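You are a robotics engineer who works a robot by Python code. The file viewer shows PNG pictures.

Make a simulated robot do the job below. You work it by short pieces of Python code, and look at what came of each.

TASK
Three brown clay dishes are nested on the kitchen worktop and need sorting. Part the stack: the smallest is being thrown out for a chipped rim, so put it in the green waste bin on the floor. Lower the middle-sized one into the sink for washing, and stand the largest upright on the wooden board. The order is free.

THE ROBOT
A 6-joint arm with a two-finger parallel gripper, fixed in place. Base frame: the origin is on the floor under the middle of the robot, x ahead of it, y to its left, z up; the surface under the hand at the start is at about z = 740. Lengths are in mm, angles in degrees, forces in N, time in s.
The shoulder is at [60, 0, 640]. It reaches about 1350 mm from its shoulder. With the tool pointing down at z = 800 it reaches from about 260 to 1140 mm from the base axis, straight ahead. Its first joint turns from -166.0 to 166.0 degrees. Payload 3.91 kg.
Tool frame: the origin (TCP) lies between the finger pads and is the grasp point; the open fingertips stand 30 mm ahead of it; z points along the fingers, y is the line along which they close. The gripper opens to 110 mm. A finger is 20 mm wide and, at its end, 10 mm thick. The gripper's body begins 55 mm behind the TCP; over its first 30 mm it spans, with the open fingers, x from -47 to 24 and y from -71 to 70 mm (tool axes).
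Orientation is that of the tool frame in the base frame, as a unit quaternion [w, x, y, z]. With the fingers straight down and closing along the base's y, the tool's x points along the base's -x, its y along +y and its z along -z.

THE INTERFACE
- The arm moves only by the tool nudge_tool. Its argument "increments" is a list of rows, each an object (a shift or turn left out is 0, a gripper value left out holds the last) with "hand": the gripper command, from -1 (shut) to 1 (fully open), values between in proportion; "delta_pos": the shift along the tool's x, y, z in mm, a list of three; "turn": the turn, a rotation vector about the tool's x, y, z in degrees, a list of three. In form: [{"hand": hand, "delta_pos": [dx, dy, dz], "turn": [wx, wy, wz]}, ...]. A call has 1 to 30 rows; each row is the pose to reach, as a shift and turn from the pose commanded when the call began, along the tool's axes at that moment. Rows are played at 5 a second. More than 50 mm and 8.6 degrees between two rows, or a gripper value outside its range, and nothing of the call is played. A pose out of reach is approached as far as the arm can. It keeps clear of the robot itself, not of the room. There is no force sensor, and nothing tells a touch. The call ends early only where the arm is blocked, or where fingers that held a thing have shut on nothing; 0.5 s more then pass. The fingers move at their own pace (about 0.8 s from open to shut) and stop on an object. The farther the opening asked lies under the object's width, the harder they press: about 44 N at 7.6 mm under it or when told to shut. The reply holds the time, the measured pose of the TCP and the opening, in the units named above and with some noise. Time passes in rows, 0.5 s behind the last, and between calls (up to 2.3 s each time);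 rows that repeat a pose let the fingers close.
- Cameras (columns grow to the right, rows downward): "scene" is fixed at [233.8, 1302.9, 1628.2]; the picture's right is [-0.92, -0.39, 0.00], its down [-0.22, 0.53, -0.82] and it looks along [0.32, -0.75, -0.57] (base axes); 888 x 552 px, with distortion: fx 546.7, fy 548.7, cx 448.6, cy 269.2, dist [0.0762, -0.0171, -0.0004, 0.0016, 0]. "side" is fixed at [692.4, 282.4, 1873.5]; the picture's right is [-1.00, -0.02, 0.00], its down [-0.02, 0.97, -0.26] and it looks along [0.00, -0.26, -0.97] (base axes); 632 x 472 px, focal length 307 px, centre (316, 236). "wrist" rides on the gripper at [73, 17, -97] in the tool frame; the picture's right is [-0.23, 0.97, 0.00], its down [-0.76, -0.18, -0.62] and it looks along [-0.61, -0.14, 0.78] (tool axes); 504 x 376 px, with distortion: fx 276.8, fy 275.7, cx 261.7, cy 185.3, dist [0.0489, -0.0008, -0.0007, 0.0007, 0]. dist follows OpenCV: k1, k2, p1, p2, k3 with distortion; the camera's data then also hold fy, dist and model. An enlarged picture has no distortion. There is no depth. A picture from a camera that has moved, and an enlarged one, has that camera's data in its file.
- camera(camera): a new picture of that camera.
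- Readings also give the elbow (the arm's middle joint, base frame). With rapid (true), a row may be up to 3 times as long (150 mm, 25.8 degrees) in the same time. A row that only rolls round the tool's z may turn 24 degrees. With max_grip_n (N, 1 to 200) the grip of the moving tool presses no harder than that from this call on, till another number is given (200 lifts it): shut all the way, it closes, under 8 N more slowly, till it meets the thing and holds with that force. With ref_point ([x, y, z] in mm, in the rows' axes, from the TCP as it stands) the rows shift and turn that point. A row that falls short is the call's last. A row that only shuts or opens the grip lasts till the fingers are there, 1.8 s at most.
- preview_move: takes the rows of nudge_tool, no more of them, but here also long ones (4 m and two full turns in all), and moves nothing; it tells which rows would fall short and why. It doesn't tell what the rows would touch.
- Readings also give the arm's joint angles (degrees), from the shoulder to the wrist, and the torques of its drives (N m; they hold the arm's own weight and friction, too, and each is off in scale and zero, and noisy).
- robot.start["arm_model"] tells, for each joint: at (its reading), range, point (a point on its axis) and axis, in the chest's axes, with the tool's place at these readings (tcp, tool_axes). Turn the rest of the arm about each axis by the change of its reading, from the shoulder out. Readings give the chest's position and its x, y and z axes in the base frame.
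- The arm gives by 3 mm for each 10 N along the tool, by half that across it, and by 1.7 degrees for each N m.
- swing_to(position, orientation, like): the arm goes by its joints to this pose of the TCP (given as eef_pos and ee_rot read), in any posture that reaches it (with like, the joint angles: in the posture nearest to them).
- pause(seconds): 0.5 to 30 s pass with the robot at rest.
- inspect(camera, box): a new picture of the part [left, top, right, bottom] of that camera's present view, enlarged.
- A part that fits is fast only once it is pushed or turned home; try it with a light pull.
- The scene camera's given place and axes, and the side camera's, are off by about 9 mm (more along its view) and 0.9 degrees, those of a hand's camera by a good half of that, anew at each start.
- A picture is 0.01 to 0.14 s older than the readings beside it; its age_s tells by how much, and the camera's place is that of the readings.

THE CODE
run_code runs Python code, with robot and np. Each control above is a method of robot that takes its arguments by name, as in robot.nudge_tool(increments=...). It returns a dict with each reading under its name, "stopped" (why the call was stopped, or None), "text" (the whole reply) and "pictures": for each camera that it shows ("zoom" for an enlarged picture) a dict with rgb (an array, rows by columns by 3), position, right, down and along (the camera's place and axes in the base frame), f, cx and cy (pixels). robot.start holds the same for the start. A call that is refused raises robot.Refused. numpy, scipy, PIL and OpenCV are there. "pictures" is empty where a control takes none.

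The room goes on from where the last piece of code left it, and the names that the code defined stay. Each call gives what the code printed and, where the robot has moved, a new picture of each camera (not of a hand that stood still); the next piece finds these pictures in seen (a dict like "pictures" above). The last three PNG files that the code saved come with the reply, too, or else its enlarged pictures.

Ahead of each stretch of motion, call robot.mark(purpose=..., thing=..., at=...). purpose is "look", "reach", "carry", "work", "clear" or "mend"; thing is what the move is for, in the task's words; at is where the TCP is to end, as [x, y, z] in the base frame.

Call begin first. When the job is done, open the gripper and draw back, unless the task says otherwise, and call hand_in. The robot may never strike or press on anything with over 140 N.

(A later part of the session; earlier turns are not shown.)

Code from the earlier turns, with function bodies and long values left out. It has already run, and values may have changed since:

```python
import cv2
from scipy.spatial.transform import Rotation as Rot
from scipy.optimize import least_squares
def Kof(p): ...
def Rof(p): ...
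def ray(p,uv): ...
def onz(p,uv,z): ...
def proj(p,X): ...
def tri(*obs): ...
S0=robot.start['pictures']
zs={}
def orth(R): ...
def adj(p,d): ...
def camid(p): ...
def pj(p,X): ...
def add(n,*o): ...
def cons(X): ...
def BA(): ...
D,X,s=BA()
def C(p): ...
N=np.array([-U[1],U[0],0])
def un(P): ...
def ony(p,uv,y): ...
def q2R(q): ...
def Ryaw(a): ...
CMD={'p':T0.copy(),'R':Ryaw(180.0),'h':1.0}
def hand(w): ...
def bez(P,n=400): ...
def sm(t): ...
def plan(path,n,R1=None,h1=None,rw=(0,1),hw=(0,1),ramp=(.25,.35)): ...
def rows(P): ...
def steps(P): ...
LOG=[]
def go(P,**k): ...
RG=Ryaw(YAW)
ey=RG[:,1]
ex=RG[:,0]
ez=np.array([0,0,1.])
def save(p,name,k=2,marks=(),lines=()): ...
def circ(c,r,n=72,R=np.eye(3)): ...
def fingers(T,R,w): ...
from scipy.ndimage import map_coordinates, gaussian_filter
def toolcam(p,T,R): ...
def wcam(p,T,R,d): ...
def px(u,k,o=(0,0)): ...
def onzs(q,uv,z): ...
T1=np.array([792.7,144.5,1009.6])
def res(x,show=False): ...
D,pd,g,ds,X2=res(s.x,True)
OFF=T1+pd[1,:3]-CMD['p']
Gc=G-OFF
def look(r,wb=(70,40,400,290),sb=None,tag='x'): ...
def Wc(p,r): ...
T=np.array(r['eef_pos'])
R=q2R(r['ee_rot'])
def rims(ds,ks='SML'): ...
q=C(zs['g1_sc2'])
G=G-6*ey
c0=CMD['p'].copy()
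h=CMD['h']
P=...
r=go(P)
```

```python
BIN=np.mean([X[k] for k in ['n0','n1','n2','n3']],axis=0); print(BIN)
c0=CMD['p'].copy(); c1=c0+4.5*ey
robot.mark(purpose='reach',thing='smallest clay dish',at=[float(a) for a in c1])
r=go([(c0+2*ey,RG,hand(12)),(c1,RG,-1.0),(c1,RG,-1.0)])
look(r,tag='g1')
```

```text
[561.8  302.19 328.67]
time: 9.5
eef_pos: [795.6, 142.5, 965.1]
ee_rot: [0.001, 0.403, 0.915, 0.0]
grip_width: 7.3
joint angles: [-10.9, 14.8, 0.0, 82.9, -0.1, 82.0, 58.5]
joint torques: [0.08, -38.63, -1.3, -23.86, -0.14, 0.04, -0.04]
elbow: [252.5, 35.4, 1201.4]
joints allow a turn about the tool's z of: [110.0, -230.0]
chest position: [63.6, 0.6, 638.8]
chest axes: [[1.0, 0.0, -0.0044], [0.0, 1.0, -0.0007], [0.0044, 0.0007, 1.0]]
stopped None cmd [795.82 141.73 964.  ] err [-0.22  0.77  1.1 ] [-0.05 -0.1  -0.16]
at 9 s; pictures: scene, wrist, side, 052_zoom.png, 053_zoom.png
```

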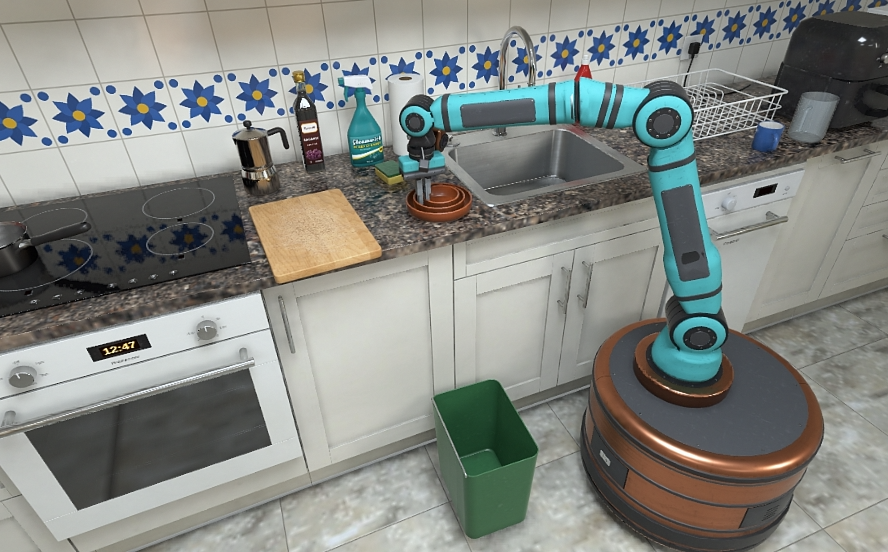

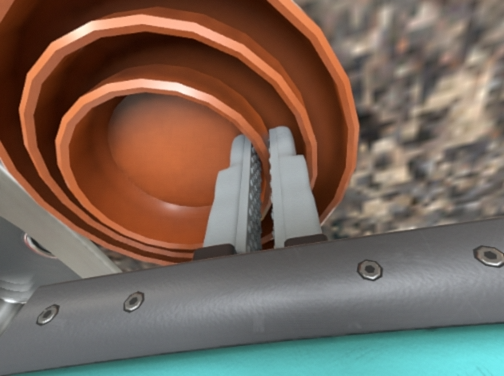

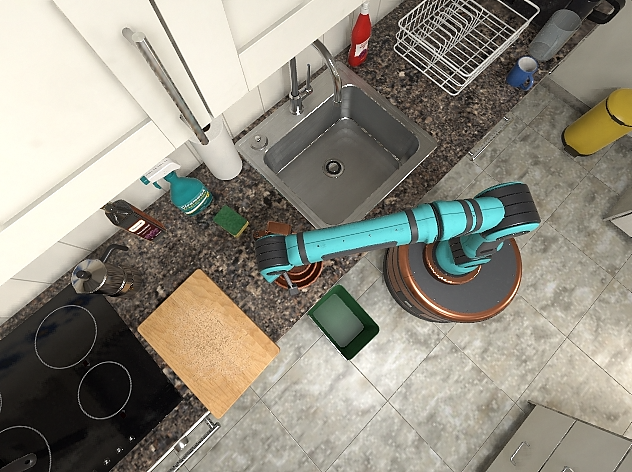

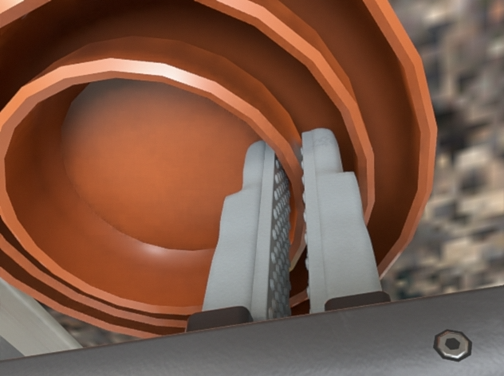

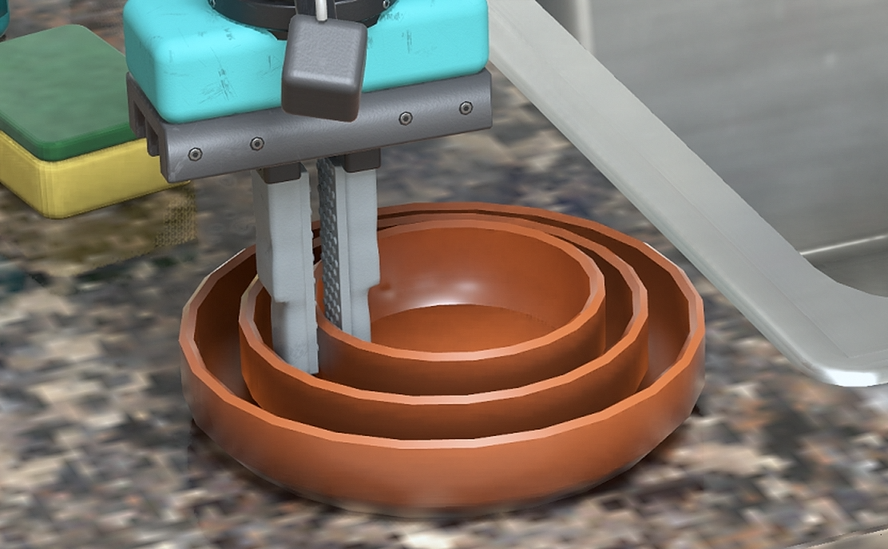

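```python
ZT=909.5
E=np.array([onz(C(zs['bin_si']),(0,312),ZT),onz(C(zs['bin_si']),(316,0),ZT),onz(C(zs['board_si']),(500,244),ZT)]); print(un(E))
def bt(P): return np.array([(P-BIN)@ex,(P-BIN)@ey,P[2]])
print(np.array([bt(onz(C(zs['bin_si']),uv,329)) for uv in [(150,165),(255,60),(315,62),(475,243),(478,295),(352,416),(310,402),(142,205)]]))
fl=tri((C(zs['bin_sc']),(444,253)),(C(zs['bin_si']),(266,93)));print(fl)
print(np.array([bt(onz(C(zs['bin_si']),uv,7)) for uv in [(168,175),(243,102),(285,103),(405,241),(405,272),(322,353),(290,352),(163,210)]]))
def rounded(W,rad):
    W=[np.array(w,float) for w in W]; out=[W[0][None]]
    for i in range(1,len(W)-1):
        ra,rb=rad[i-1] if hasattr(rad[i-1],'__len__') else (rad[i-1],)*2
        a=W[i]+(W[i-1]-W[i])/np.linalg.norm(W[i-1]-W[i])*ra; b=W[i]+(W[i+1]-W[i])/np.linalg.norm(W[i+1]-W[i])*rb
        out.append(bez([a,W[i],b],60))
    out.append(W[-1][None]); return np.vstack(out)
def elbow(T,R):
    w=T-205*R[:,2]-[60,0,640]; rr=np.hypot(w[0],w[1]); d=np.hypot(rr,w[2]); a=np.arctan2(w[2],rr)+np.arccos((595**2+d*d-549**2)/(2*595*d))
    return np.array([60,0,640])+595*np.array([np.cos(a)*w[0]/rr,np.cos(a)*w[1]/rr,np.sin(a)])
def atz(p,z): return np.array([p[0],p[1],z],float)
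B=BIN+18*ey+3*ex
path=rounded([CMD['p'],atz(CMD['p'],1045),atz(B+30*N,1030),atz(B+25*N,640),atz(B,510),atz(B,430)],[(40,70),(110,150),60,40])
P=plan(path,30,ramp=(.25,.25)); print(steps(P)); print(robot.preview_move(increments=rows(P))['text'])
for p,R,h in P: print(un(p),un(elbow(p,R)))
print(un(elbow(atz(B,55),RG)),un(B))
PP=[P[i] for i in (8,13,18,24,29)]+[(atz(B,z),RG,-1.) for z in range(400,40,-25)]
print(robot.preview_move(increments=rows(PP)))
```

```text
[[ 806.52 -323.57  909.5 ]
 [ 534.61 -321.44  909.5 ]
 [ 827.31 -323.68  909.5 ]]
[[-149.2    73.05  329.  ]
 [-156.33  -74.18  329.  ]
 [-114.75 -118.07  329.  ]
 [ 117.5  -115.73  329.  ]
 [ 154.09  -83.88  329.  ]
 [ 152.92   82.9   329.  ]
 [ 117.23  104.3   329.  ]
 [-125.66  104.26  329.  ]]
(array([581.17, 146.05,   9.38]), [0.3, 0.3])
[[-135.13   62.07    7.  ]
 [-139.2   -62.62    7.  ]
 [-104.64  -99.8     7.  ]
 [ 107.47  -97.22    7.  ]
 [ 132.8   -72.93    7.  ]
 [ 133.85   61.49    7.  ]
 [ 108.39   88.54    7.  ]
 [-108.82   93.3     7.  ]]
(np.float64(40.79243918949381), np.float64(0.0))
every row is in reach
[ 661.65 -464.37  966.25] [ 208.52 -155.75 1199.99]
[ 661.65 -464.37  972.08] [ 208.3  -155.6  1200.08]
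[ 661.65 -464.37  983.98] [ 207.99 -155.39 1200.21]
[ 661.65 -464.37 1003.33] [ 207.95 -155.36 1200.23]
[ 660.71 -455.51 1028.03] [ 204.88 -151.11 1201.97]
[ 657.44 -424.82 1040.67] [ 192.23 -135.72 1208.21]
[ 653.34 -386.29 1041.24] [ 175.64 -117.55 1215.  ]
[ 649.04 -345.85 1039.29] [ 158.44 -100.6  1220.66]
[ 644.73 -305.33 1037.33] [ 141.77  -85.93 1225.02]
[ 640.42 -264.81 1035.38] [ 125.93  -73.62 1228.27]
[ 636.19 -225.08 1028.08] [ 111.42  -63.79 1230.59]
[ 632.56 -191.21 1006.26] [ 100.56  -57.22 1231.96]
[ 630.18 -169.34  972.21] [  96.25  -54.18 1232.44]
[ 628.99 -158.59  932.97] [  98.42  -53.65 1232.24]
[ 628.57 -155.16  892.36] [ 105.76  -54.73 1231.48]
[ 628.55 -155.48  851.57] [ 117.1   -56.95 1230.11]
[ 628.55 -156.    810.78] [ 131.46  -59.8  1228.03]
[ 628.55 -156.52  769.99] [ 148.77  -63.24 1225.03]
[ 628.55 -157.05  729.2 ] [ 168.99  -67.29 1220.83]
[ 628.55 -157.67  688.42] [ 192.01  -71.94 1215.11]
[ 628.55 -160.12  647.71] [ 217.74  -77.73 1207.46]
[ 628.55 -165.02  607.22] [ 245.74  -85.05 1197.53]
[ 628.55 -172.2   567.16] [ 275.27  -94.07 1185.07]
[ 628.55 -179.02  529.06] [ 304.39 -103.56 1170.67]
[ 628.55 -182.42  495.5 ] [ 330.46 -111.3  1156.01]
[ 628.55 -183.19  468.68] [ 351.46 -116.71 1142.94]
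[ 628.55 -183.19  449.56] [ 366.46 -120.31 1132.85]
[ 628.55 -183.19  437.87] [ 375.62 -122.51 1126.35]
[ 628.55 -183.19  432.19] [ 380.06 -123.58 1123.1 ]
[ 628.55 -183.19  430.  ] [ 381.77 -123.99 1121.83]
[ 597.33 -175.7   808.06] [ 628.55 -183.19  328.67]
{'stopped': None, 'text': 'every row is in reach', 'every row is in reach': '', 'pictures': {}}
at 9 s; pictures: scene, wrist, side
```

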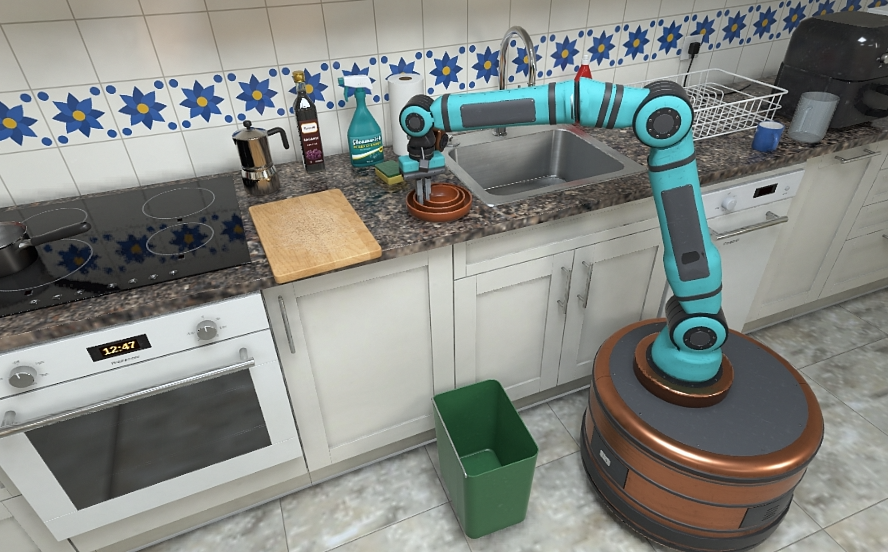

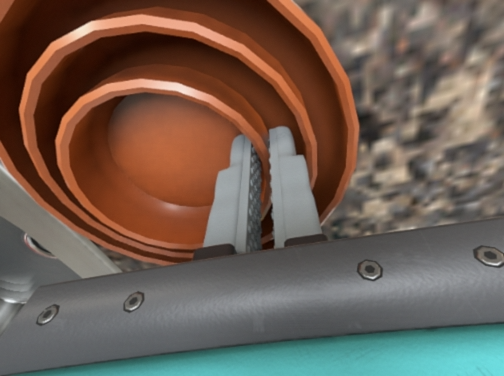

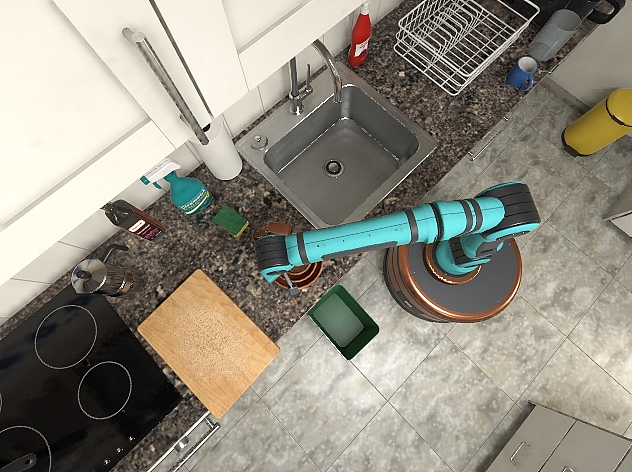

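```python
B=BIN+18*ey
robot.mark(purpose='carry',thing='smallest clay dish into the green waste bin',at=[float(a) for a in atz(B,55)])
path=rounded([CMD['p'],atz(CMD['p'],1045),atz(B+30*N,1030),atz(B+25*N,640),atz(B,510),atz(B,420)],[(40,70),(110,150),60,40])
P=plan(path,30,ramp=(.27,.25)); print(steps(P))
r=go(P)
zs['b1_sc']=robot.inspect(camera='scene',box=[390,290,600,500])['pictures']['zoom']
zs['b1_si']=robot.inspect(camera='side',box=[255,225,415,375])['pictures']['zoom']
zs['st_sc']=robot.inspect(camera='scene',box=[390,165,490,235])['pictures']['zoom']
```

```text
(np.float64(41.62896931511969), np.float64(0.0))
time: 11.7
eef_pos: [690.7, 225.8, 1040.6]
ee_rot: [0.001, 0.403, 0.915, -0.002]
grip_width: 0.0
joint angles: [-19.8, 6.9, 0.0, 85.3, -0.3, 87.6, 67.4]
joint torques: [0.81, -30.88, -0.63, -23.21, -0.12, 0.1, 0.03]
elbow: [169.7, 38.7, 1221.9]
joints allow a turn about the tool's z of: [100.0, -240.0]
chest position: [63.1, 0.7, 638.9]
chest axes: [[1.0, -0.0002, -0.0036], [0.0002, 1.0, -0.0009], [0.0036, 0.0009, 1.0]]
stopped in row 9: the held thing left the tool; the commanded pose is now the measured one
stopped stopped in row 9: the held thing left the tool; the commanded pose is now the measured one cmd [575.12 314.3  420.  ] err [115.58 -88.5  620.6 ] [ 0.16 -0.2  -0.16]
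at 12 s; pictures: scene, wrist, side, 059_zoom.png, 060_zoom.png, 061_zoom.png
```

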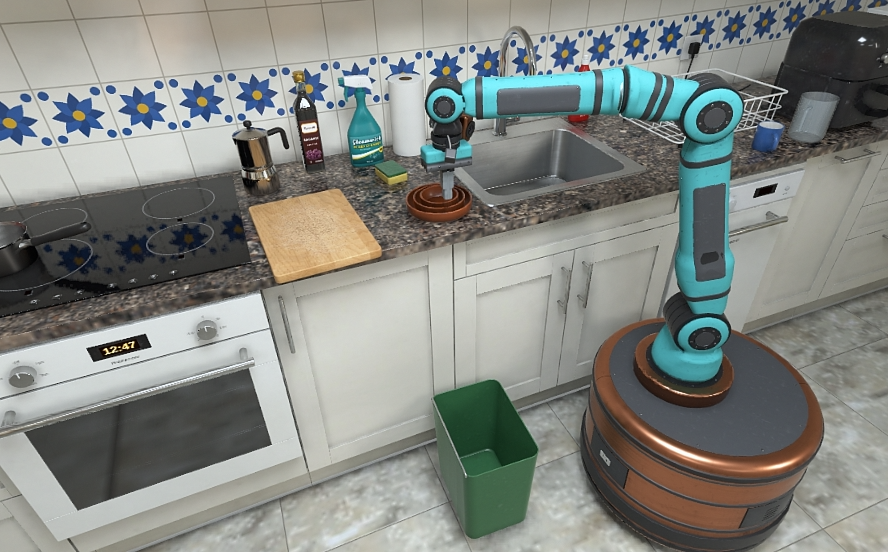

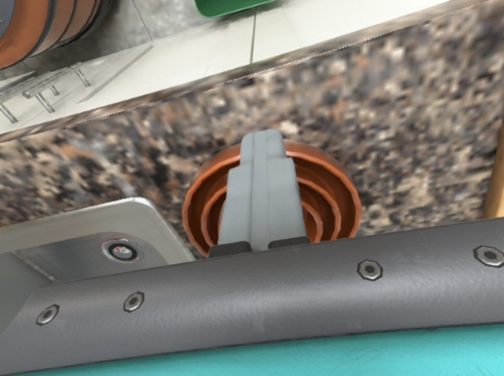

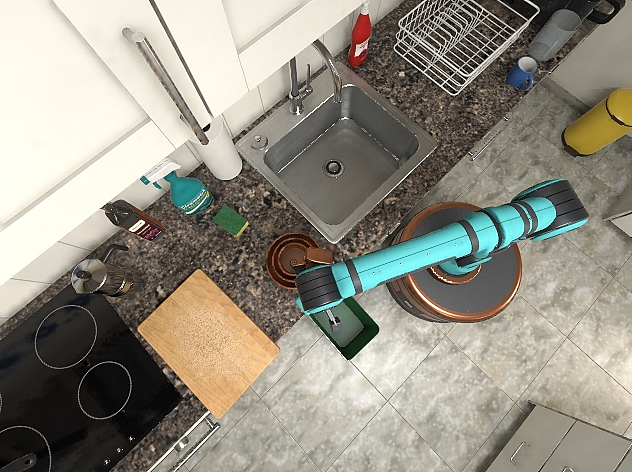

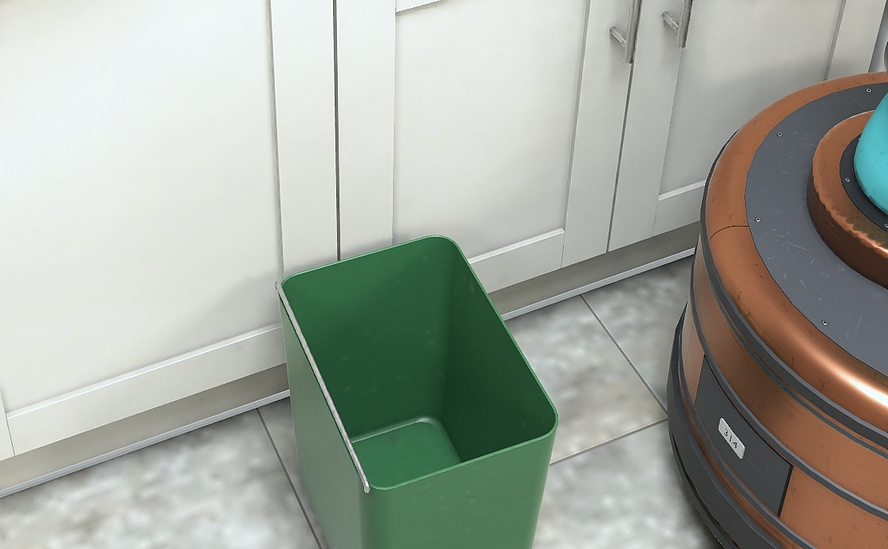

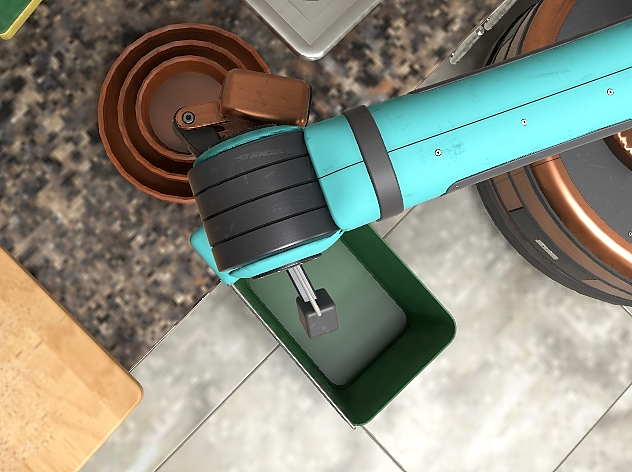

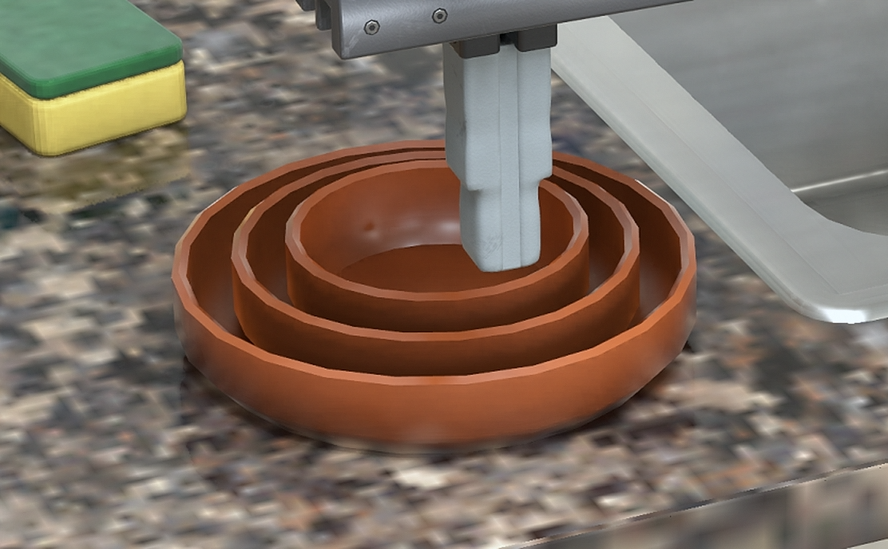

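```python
CMD['p']=np.array(r['eef_pos'],float); CMD['R']=q2R(r['ee_rot']); CMD['h']=-1.0
def go(P,**k):
    r=robot.nudge_tool(increments=rows(P),**k)
    CMD['p'],CMD['R'],CMD['h']=P[-1][0].copy(),P[-1][1].copy(),P[-1][2]
    LOG.append(r); print(r['text']); print('stopped',r['stopped'],'cmd',CMD['p'],'err',np.array(r['eef_pos'])-CMD['p'],np.degrees(Rot.from_matrix(CMD['R'].T@q2R(r['ee_rot'])).as_rotvec()))
    if r['stopped']: CMD['p']=np.array(r['eef_pos'],float); CMD['R']=q2R(r['ee_rot'])
    return r
rg=LOG[3]; T=np.array(rg['eef_pos']);R=q2R(rg['ee_rot'])
q=Wc(zs['g1_w'],rg); d2={k:v.copy() for k,v in ds.items()}; d2['S'][:3]-=6*ey
save(zs['g1_w'],'a.png',3,lines=[pj(q,l) for l in fingers(T,R,7.3)+rims(d2)])
q=C(zs['g1_sc']); save(zs['g1_sc'],'b.png',1.6,lines=[pj(q,l) for l in fingers(T,R,7.3)+rims(d2)])
q=C(zs['st_sc']); save(zs['st_sc'],'c.png',1.6,lines=[pj(q,l) for l in rims(ds)])
```

```text
at 12 s; pictures: a.png, b.png, c.png
```

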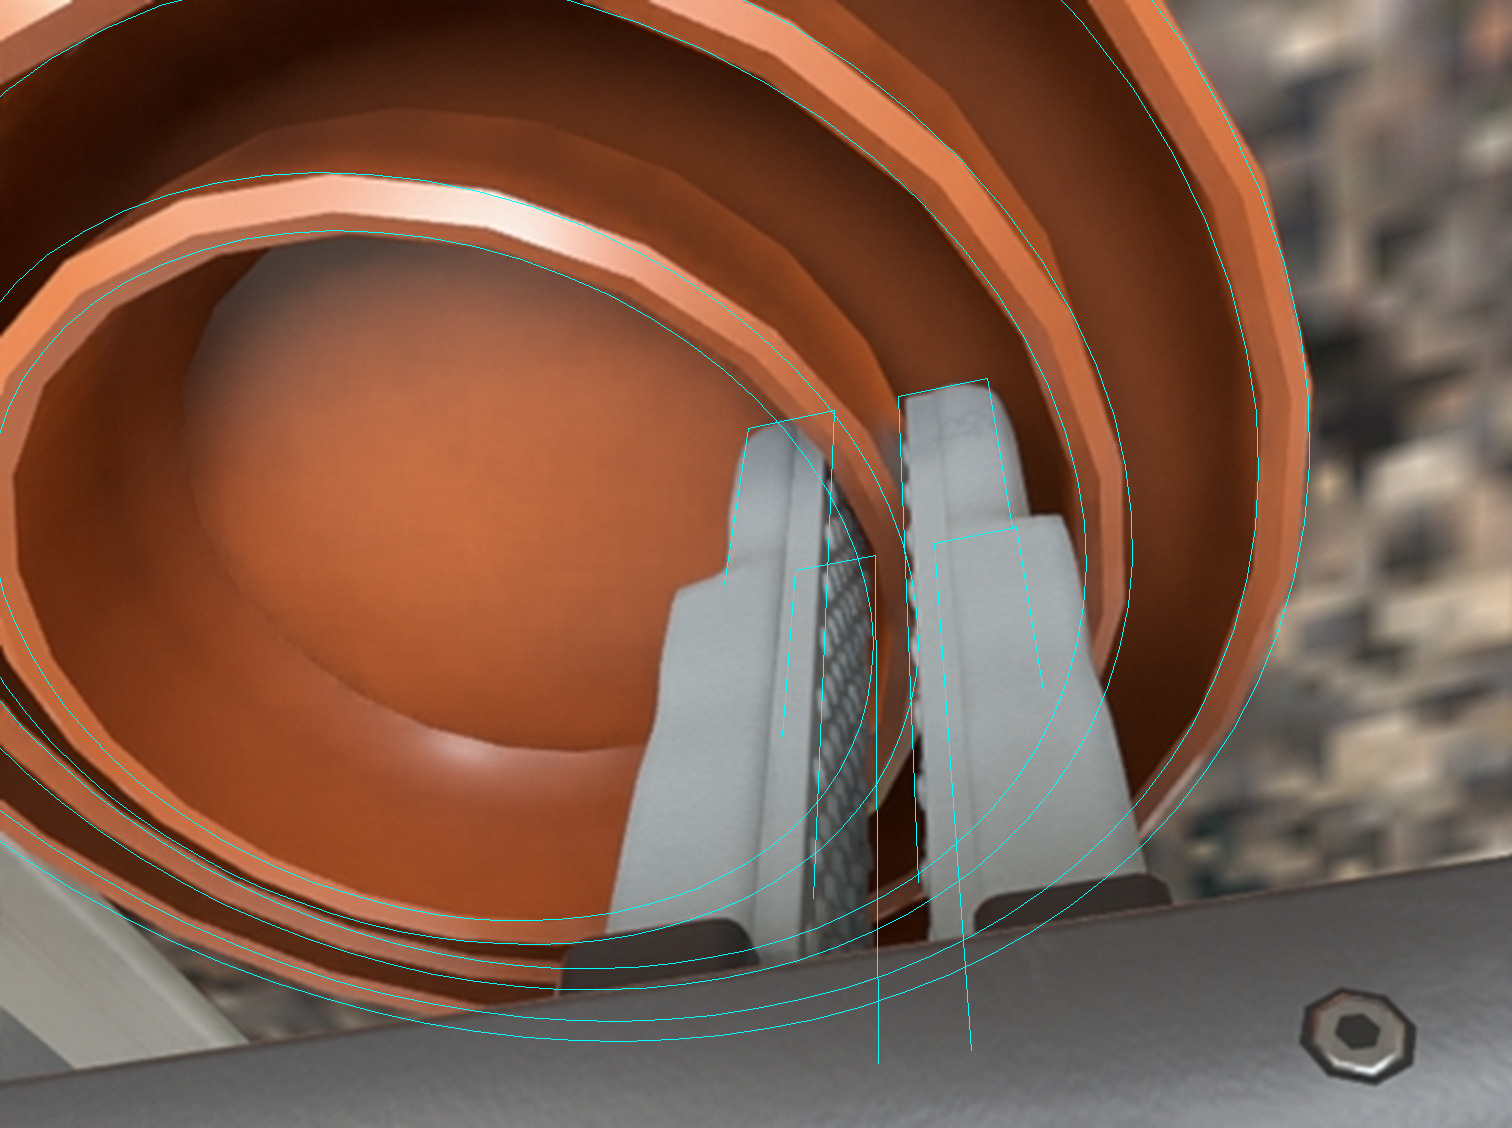

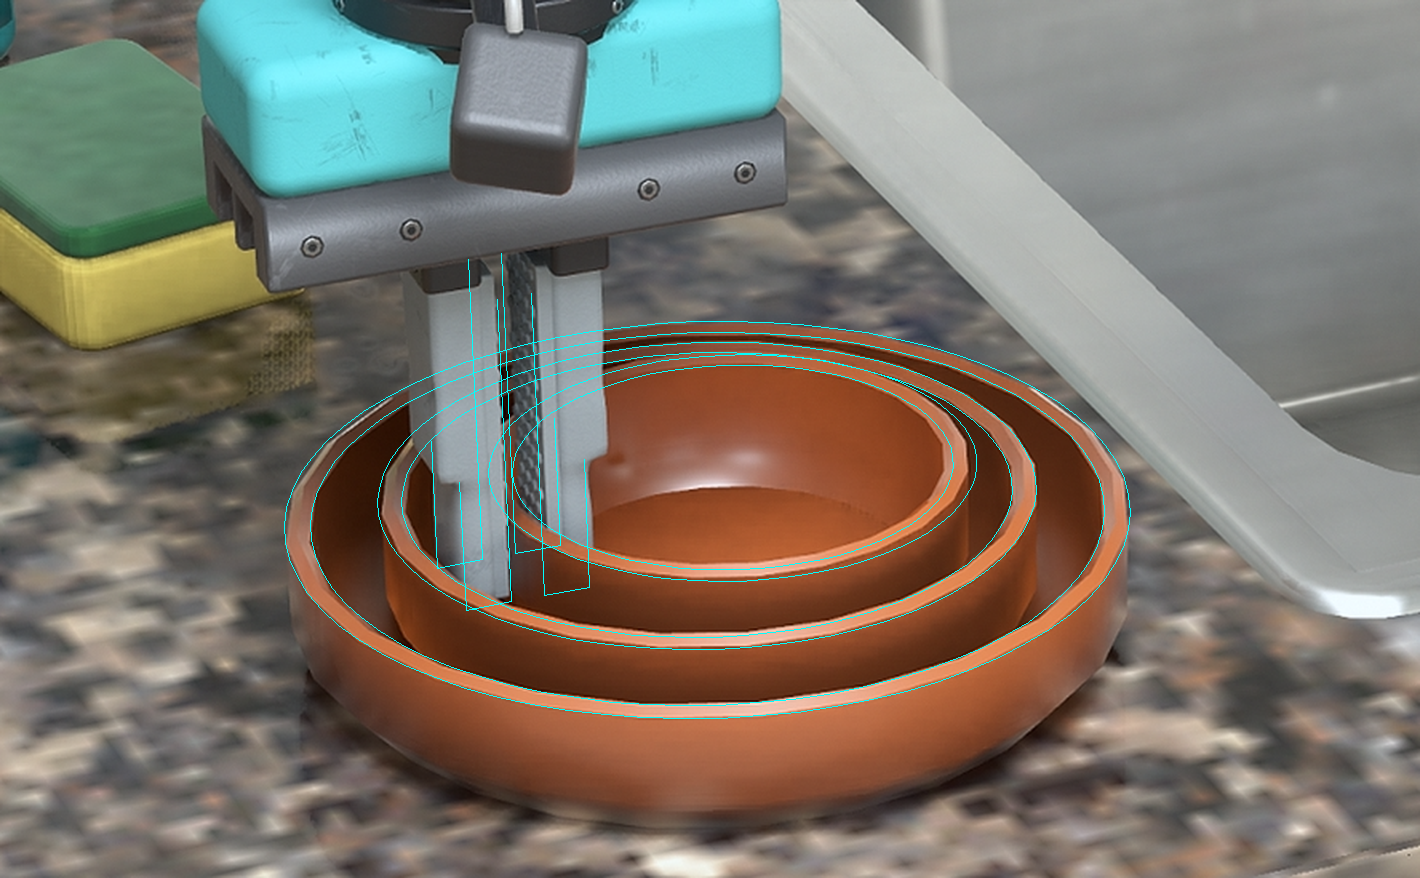

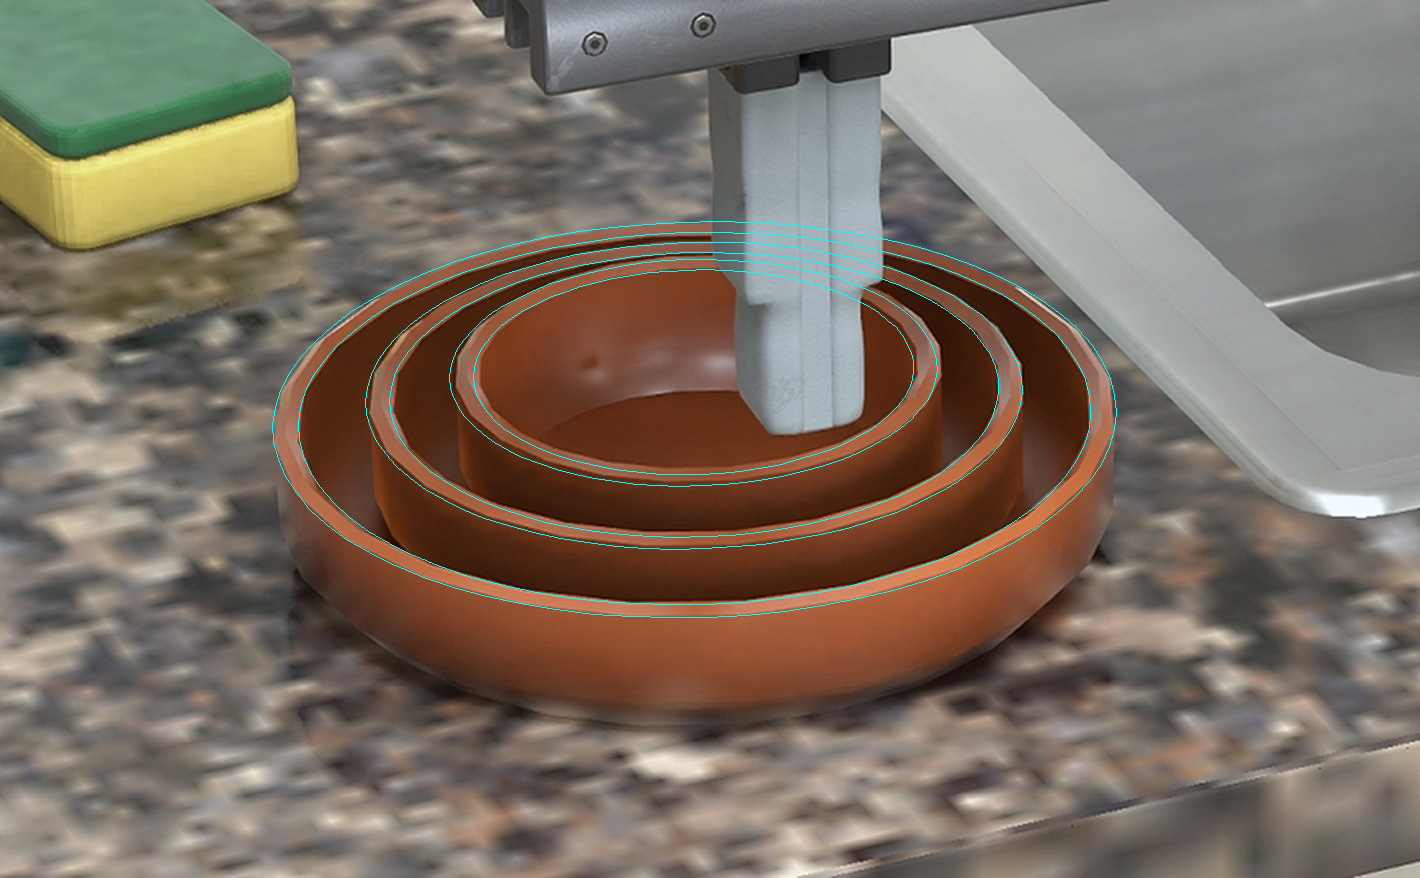

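```python
cS=ds['S'][:3]+[-.58,-1.76,0]; OFF=np.array([-.55,.3,1.2])
robot.mark(purpose='mend',thing='smallest clay dish',at=[float(a) for a in atz(cS+39.5*ey,965)])
Hc=atz(cS+46*ey,996)-OFF
P=plan(bez([CMD['p'],atz(Hc,1040),Hc]),7,RG,hand(16),hw=(0,.1),ramp=(.3,.45)); print(steps(P))
r=go(P); look(r,wb=(50,20,380,268),tag='h2')
d2={k:v.copy() for k,v in ds.items()}; d2['S'][:3]=cS; d2['M'][:3]-=.6*ey
T=np.array(r['eef_pos']);R=q2R(r['ee_rot'])
q=Wc(zs['h2_w'],r); save(zs['h2_w'],'a.png',2.5,lines=[pj(q,l) for l in fingers(T,R,16)+rims(d2)])
q=C(zs['h2_sc']); save(zs['h2_sc'],'b.png',1.5,lines=[pj(q,l) for l in fingers(T,R,16)+rims(d2)])
```

```text
(np.float64(34.489365581621946), np.float64(0.06419376647743122))
time: 13.5
eef_pos: [796.5, 141.8, 993.9]
ee_rot: [0.001, 0.404, 0.915, 0.002]
grip_width: 16.3
joint angles: [-10.9, 14.7, 0.0, 79.9, 0.1, 85.0, 58.5]
joint torques: [-0.84, -37.78, -0.3, -23.25, -0.24, -0.05, 0.05]
elbow: [249.4, 38.1, 1203.6]
joints allow a turn about the tool's z of: [110.0, -230.0]
chest position: [63.5, 0.6, 638.8]
chest axes: [[1.0, 0.0, -0.0042], [0.0, 1.0, -0.0006], [0.0042, 0.0006, 1.0]]
stopped None cmd [797.44 141.91 994.8 ] err [-0.94 -0.11 -0.9 ] [-0.26 -0.01 -0.05]
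at 14 s; pictures: scene, wrist, side, a.png, b.png
```

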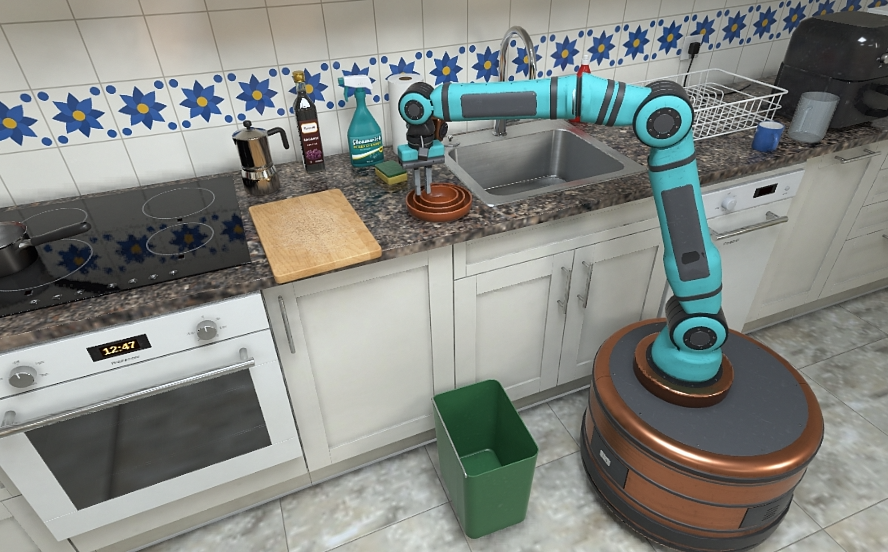

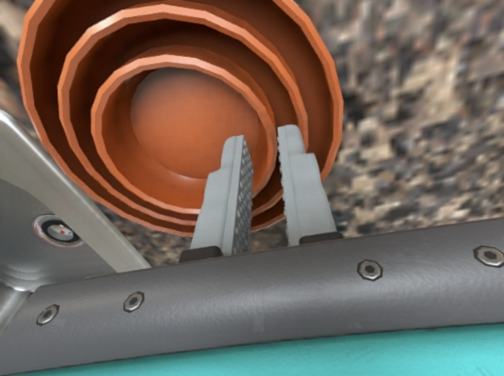

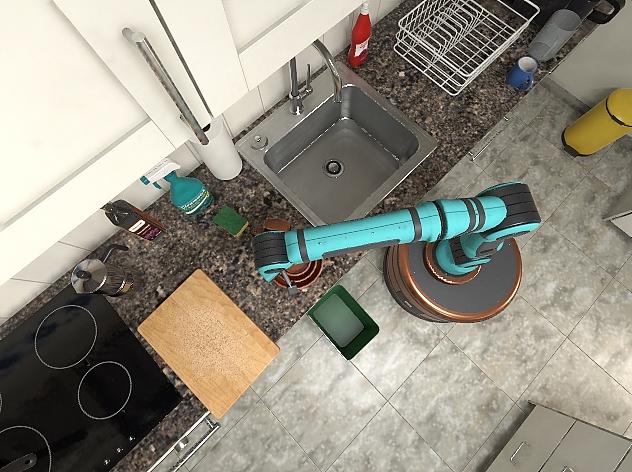

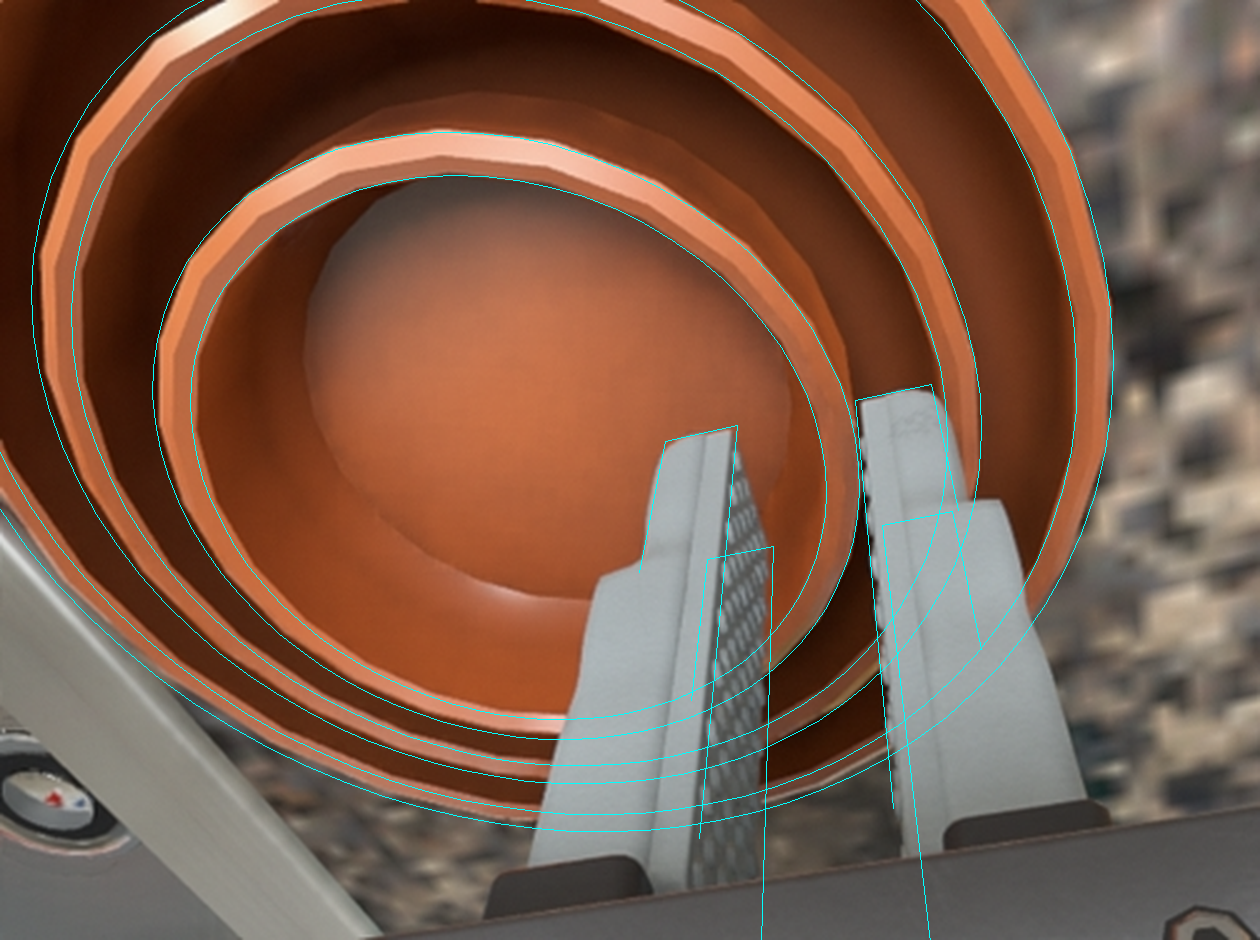

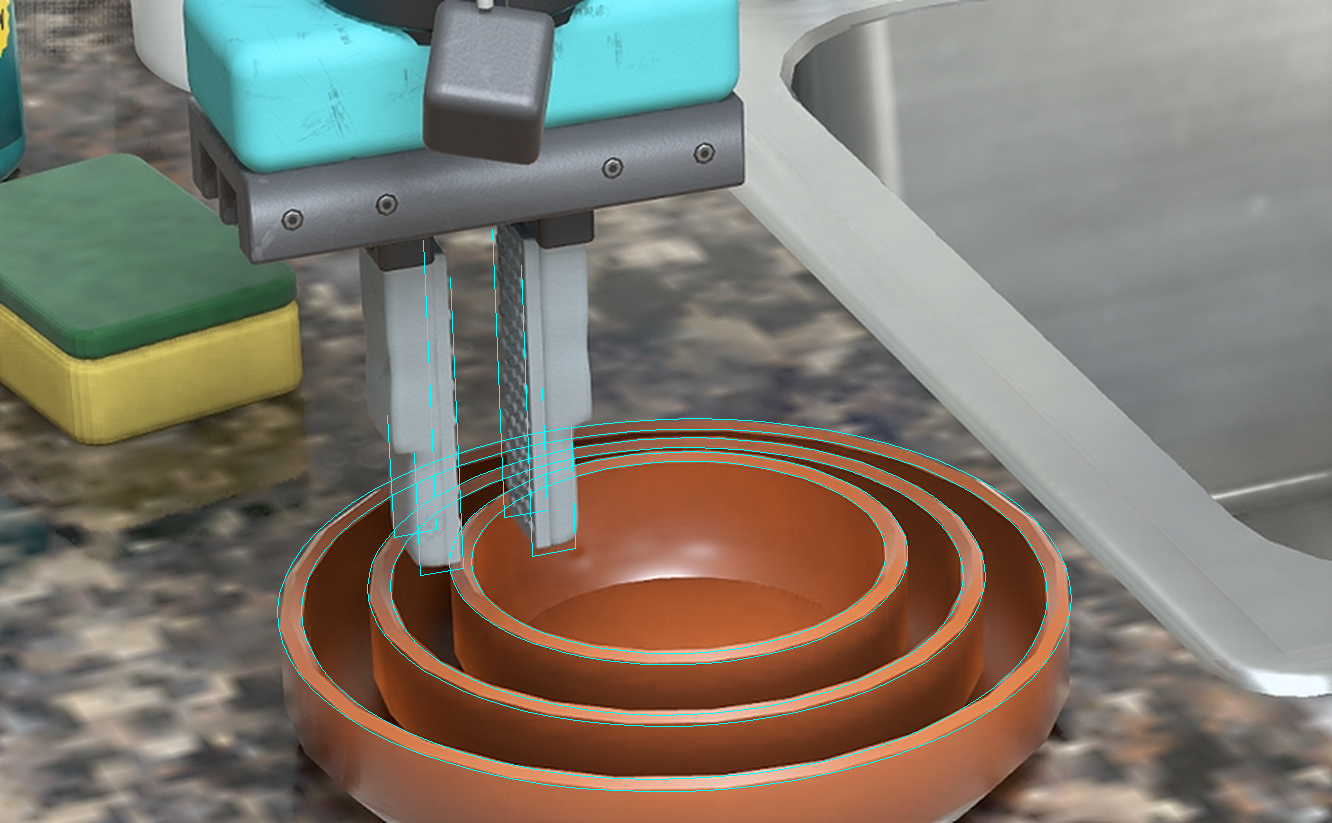

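```python
c0=CMD['p'].copy(); h=CMD['h']
P=[(atz(c0-d*ey,z),RG,hh) for d,z,hh in [(0,990,h),(0,982.5,h),(.5,979,h),(3,978.5,h),(5.8,977.8,h),(6.5,974,h),(6.5,968.5,h),(6.5,965,h),(6.5,964.5,h),(5,964.5,h),(2,964.5,-1.),(2,964.5,-1.),(2,964.5,-1.)]]
r=go(P); look(r,wb=(40,40,370,288),tag='g2')
def TC(p): return wcam(p,np.zeros(3),np.eye(3),D[2])
def dishR(x): return Rot.from_rotvec(np.radians([x[3],x[4],0])).as_matrix()
def fitrim(p,x0,ro,ri,w=7,win=(8,5,3,2),fix=False):
    q=TC(p); im=gaussian_filter(np.array(p['rgb'],float)[...,0]-.5*np.array(p['rgb'],float)[...,2],.8); x=np.array(x0,float)
    rgb=np.array(p['rgb'],float); Hh,Ww=im.shape
    mask=np.zeros((Hh,Ww),np.uint8)
    for s_ in (1,-1):
        b=pj(q,np.array([[a,s_*(w/2+c),z] for a in(-11,11) for c in (-1,16) for z in (-55,31)])); cv2.fillConvexPoly(mask,cv2.convexHull(b.astype(np.int32)),1)
    b=pj(q,np.array([[24,-90,-53],[24,70,-53],[24,70,-75],[24,-90,-75]])); cv2.fillConvexPoly(mask,b.astype(np.int32),1)
    for wn in win:
        E=[]
        for rr,sg in ((ro,-1),(ri,1)):
            u=pj(q,circ(x[:3],rr,120,dishR(x)))[:-1]; n=pj(q,circ(x[:3],rr+.5,120,dishR(x)))[:-1]-u; n/=np.linalg.norm(n,axis=1)[:,None]
            t=np.arange(-wn,wn+.01,.25)
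            for a,b in zip(u,n):
                if not(3<a[0]<Ww-4 and 3<a[1]<Hh-4) or mask[int(a[1]),int(a[0])]: continue
                v=map_coordinates(im,[a[1]+t*b[1],a[0]+t*b[0]],order=1,mode='nearest'); gr=sg*np.gradient(v)*4; i=gr.argmax()
                if gr[i]>4 and 0<i<len(t)-1: E.append([*(a+t[i]*b),rr*.992])
        E=np.array(E); V=np.c_[(E[:,0]-q['cx'])/q['f'],(E[:,1]-q['cy'])/q['f'],np.ones(len(E))]@Rof(q)
        def f(x):
            n=dishR(x)[:,2]; Pp=q['position']+V*(((x[:3]-q['position'])@n)/(V@n))[:,None]
            return np.r_[np.linalg.norm(Pp-x[:3],axis=1)-E[:,2],(x[3:]-np.array(x0)[3:])*(30 if fix else .01)]
        s=least_squares(f,x,loss='soft_l1',f_scale=.3); x=s.x
    return x,len(E),float(np.median(np.abs(s.fun)))
def showfit(p,x,k,name,w=7):
    q=TC(p); save(p,name,2,lines=[pj(q,l) for l in fingers(np.zeros(3),np.eye(3),w)+[circ(x[:3],ds[k][j],72,dishR(x)) for j in (3,4)]])
print('first grip',fitrim(zs['g1_w'],[0,-48,13,0,0],*ds['S'][3:]))
print('hover',fitrim(zs['h2_w'],[0,-46,43,0,0],*ds['S'][3:],w=16))
f=fitrim(zs['g2_w'],[0,-48,13,0,0],*ds['S'][3:]); print('now',f); showfit(zs['g2_w'],f[0],'S','a.png'); save(zs['g2_sc'],'b.png',1)
```

```text
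time: 16.2
eef_pos: [795.1, 140.9, 964.3]
ee_rot: [0.002, 0.404, 0.915, 0.001]
grip_width: 7.2
joint angles: [-10.8, 14.7, 0.0, 83.0, 0.0, 82.0, 58.4]
joint torques: [-0.51, -36.3, -0.68, -22.64, -0.13, -0.08, -0.09]
elbow: [249.4, 38.1, 1203.6]
joints allow a turn about the tool's z of: [110.0, -230.0]
chest position: [63.4, 0.6, 638.8]
chest axes: [[1.0, 0.0, -0.0041], [0.0, 1.0, -0.0006], [0.0041, 0.0006, 1.0]]
stopped None cmd [795.96 140.57 964.5 ] err [-0.86  0.33 -0.2 ] [-0.2  -0.16 -0.05]
first grip (array([ -0.25, -47.26,  12.22,  -0.2 ,   0.22]), 106, 0.0960327704013686)
hover (array([  0.54, -45.08,  41.57,   0.08,   0.2 ]), 161, 0.10788041591548136)
now (array([ -0.49, -47.18,  12.  ,  -0.16,   0.26]), 115, 0.0894567011376779)
at 16 s; pictures: scene, wrist, side, a.png, b.png
```

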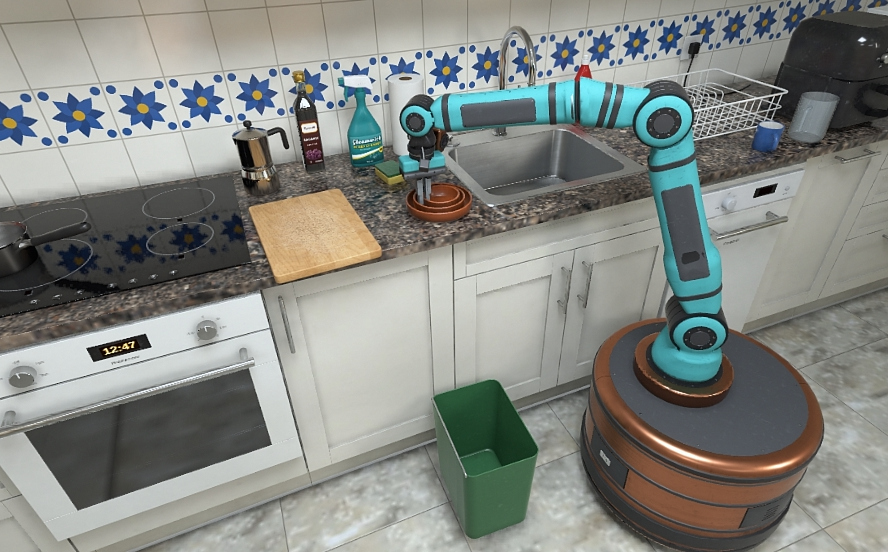

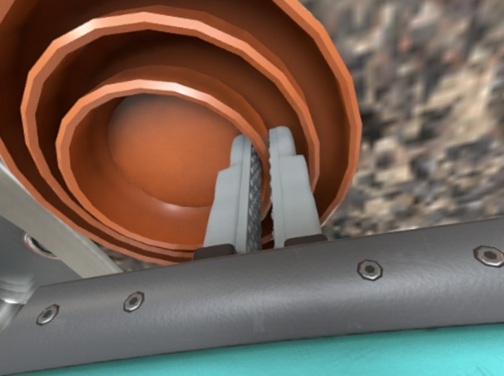

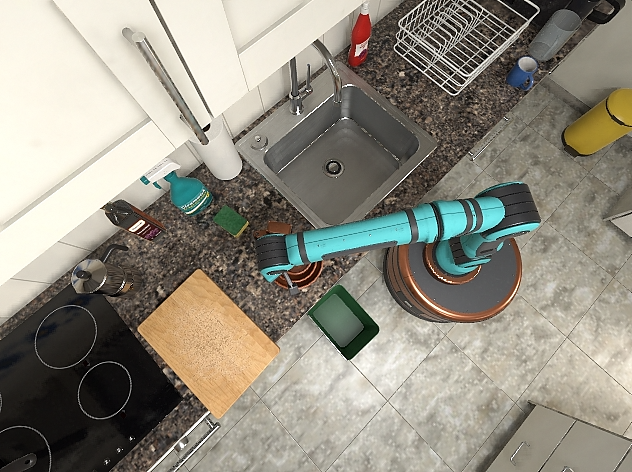

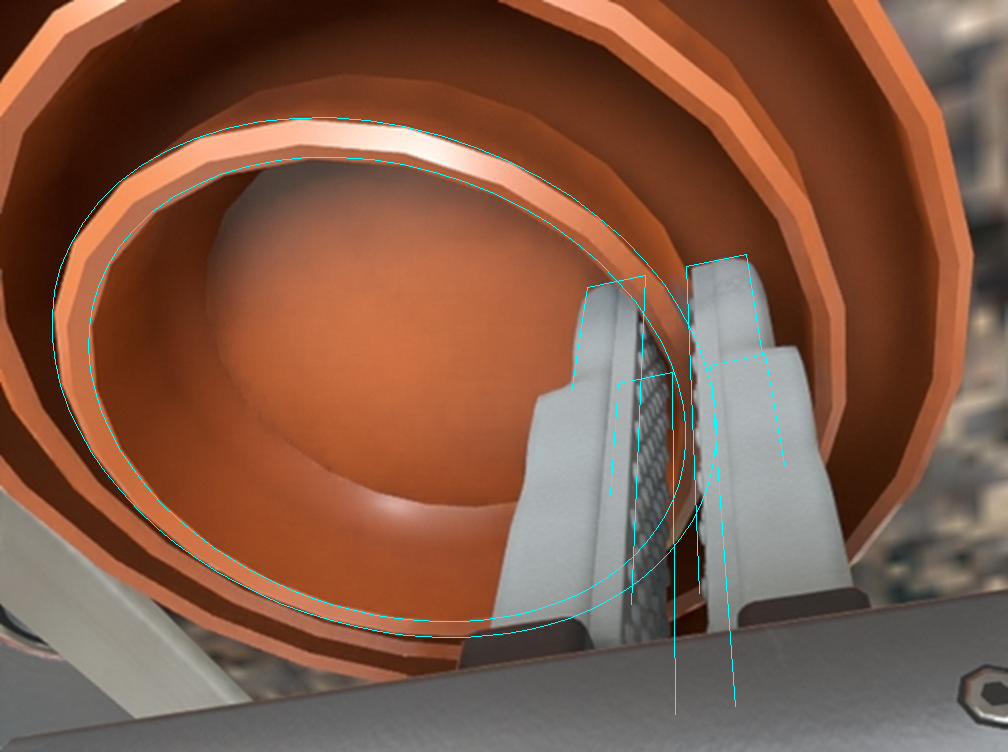

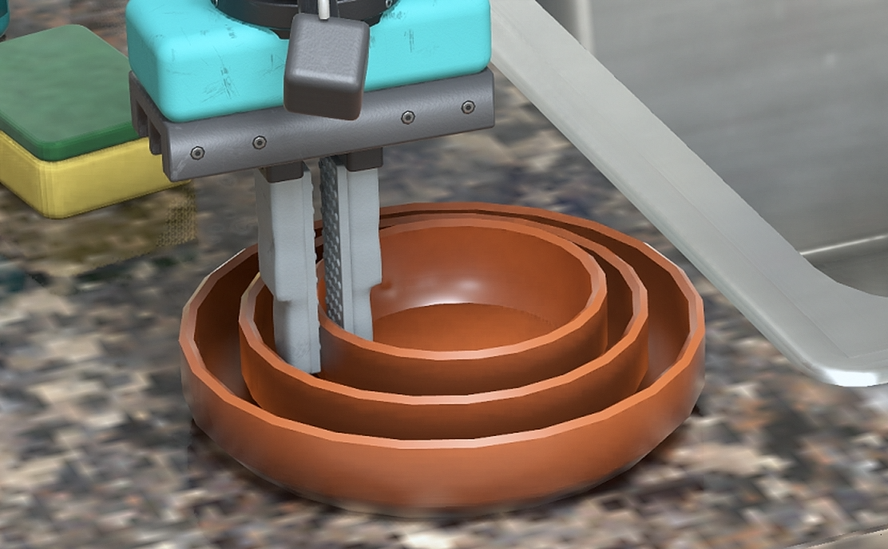

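```python
c0=CMD['p'].copy()
robot.mark(purpose='mend',thing='smallest clay dish',at=[float(a) for a in c0+10*ez])
r=go([(c0+d*ez,RG,-1.) for d in (1.5,5,8.5,10)]); look(r,wb=(20,30,380,300),tag='g3')
f=fitrim(zs['g3_w'],[0,-47,13,0,0],*ds['S'][3:],win=(12,8,5,3,2)); print('now',f); showfit(zs['g3_w'],f[0],'S','a.png'); save(zs['g3_sc'],'b.png',1)
```

```text
time: 17.4
eef_pos: [795.3, 139.7, 975.3]
ee_rot: [0.001, 0.404, 0.915, 0.002]
grip_width: 7.2
joint angles: [-10.8, 14.6, 0.0, 82.1, 0.1, 82.8, 58.4]
joint torques: [0.27, -38.24, -0.78, -24.17, -0.18, 0.14, 0.11]
elbow: [250.1, 35.0, 1202.5]
joints allow a turn about the tool's z of: [110.0, -230.0]
chest position: [63.5, 0.6, 638.8]
chest axes: [[1.0, 0.0, -0.0043], [0.0, 1.0, -0.0006], [0.0043, 0.0006, 1.0]]
stopped None cmd [795.96 140.57 974.5 ] err [-0.66 -0.87  0.8 ] [-0.26 -0.01 -0.05]
now (array([ -0.45, -47.17,  12.02,  -0.18,   0.38]), 120, 0.09261599906679407)
at 17 s; pictures: scene, wrist, side, a.png, b.png
```

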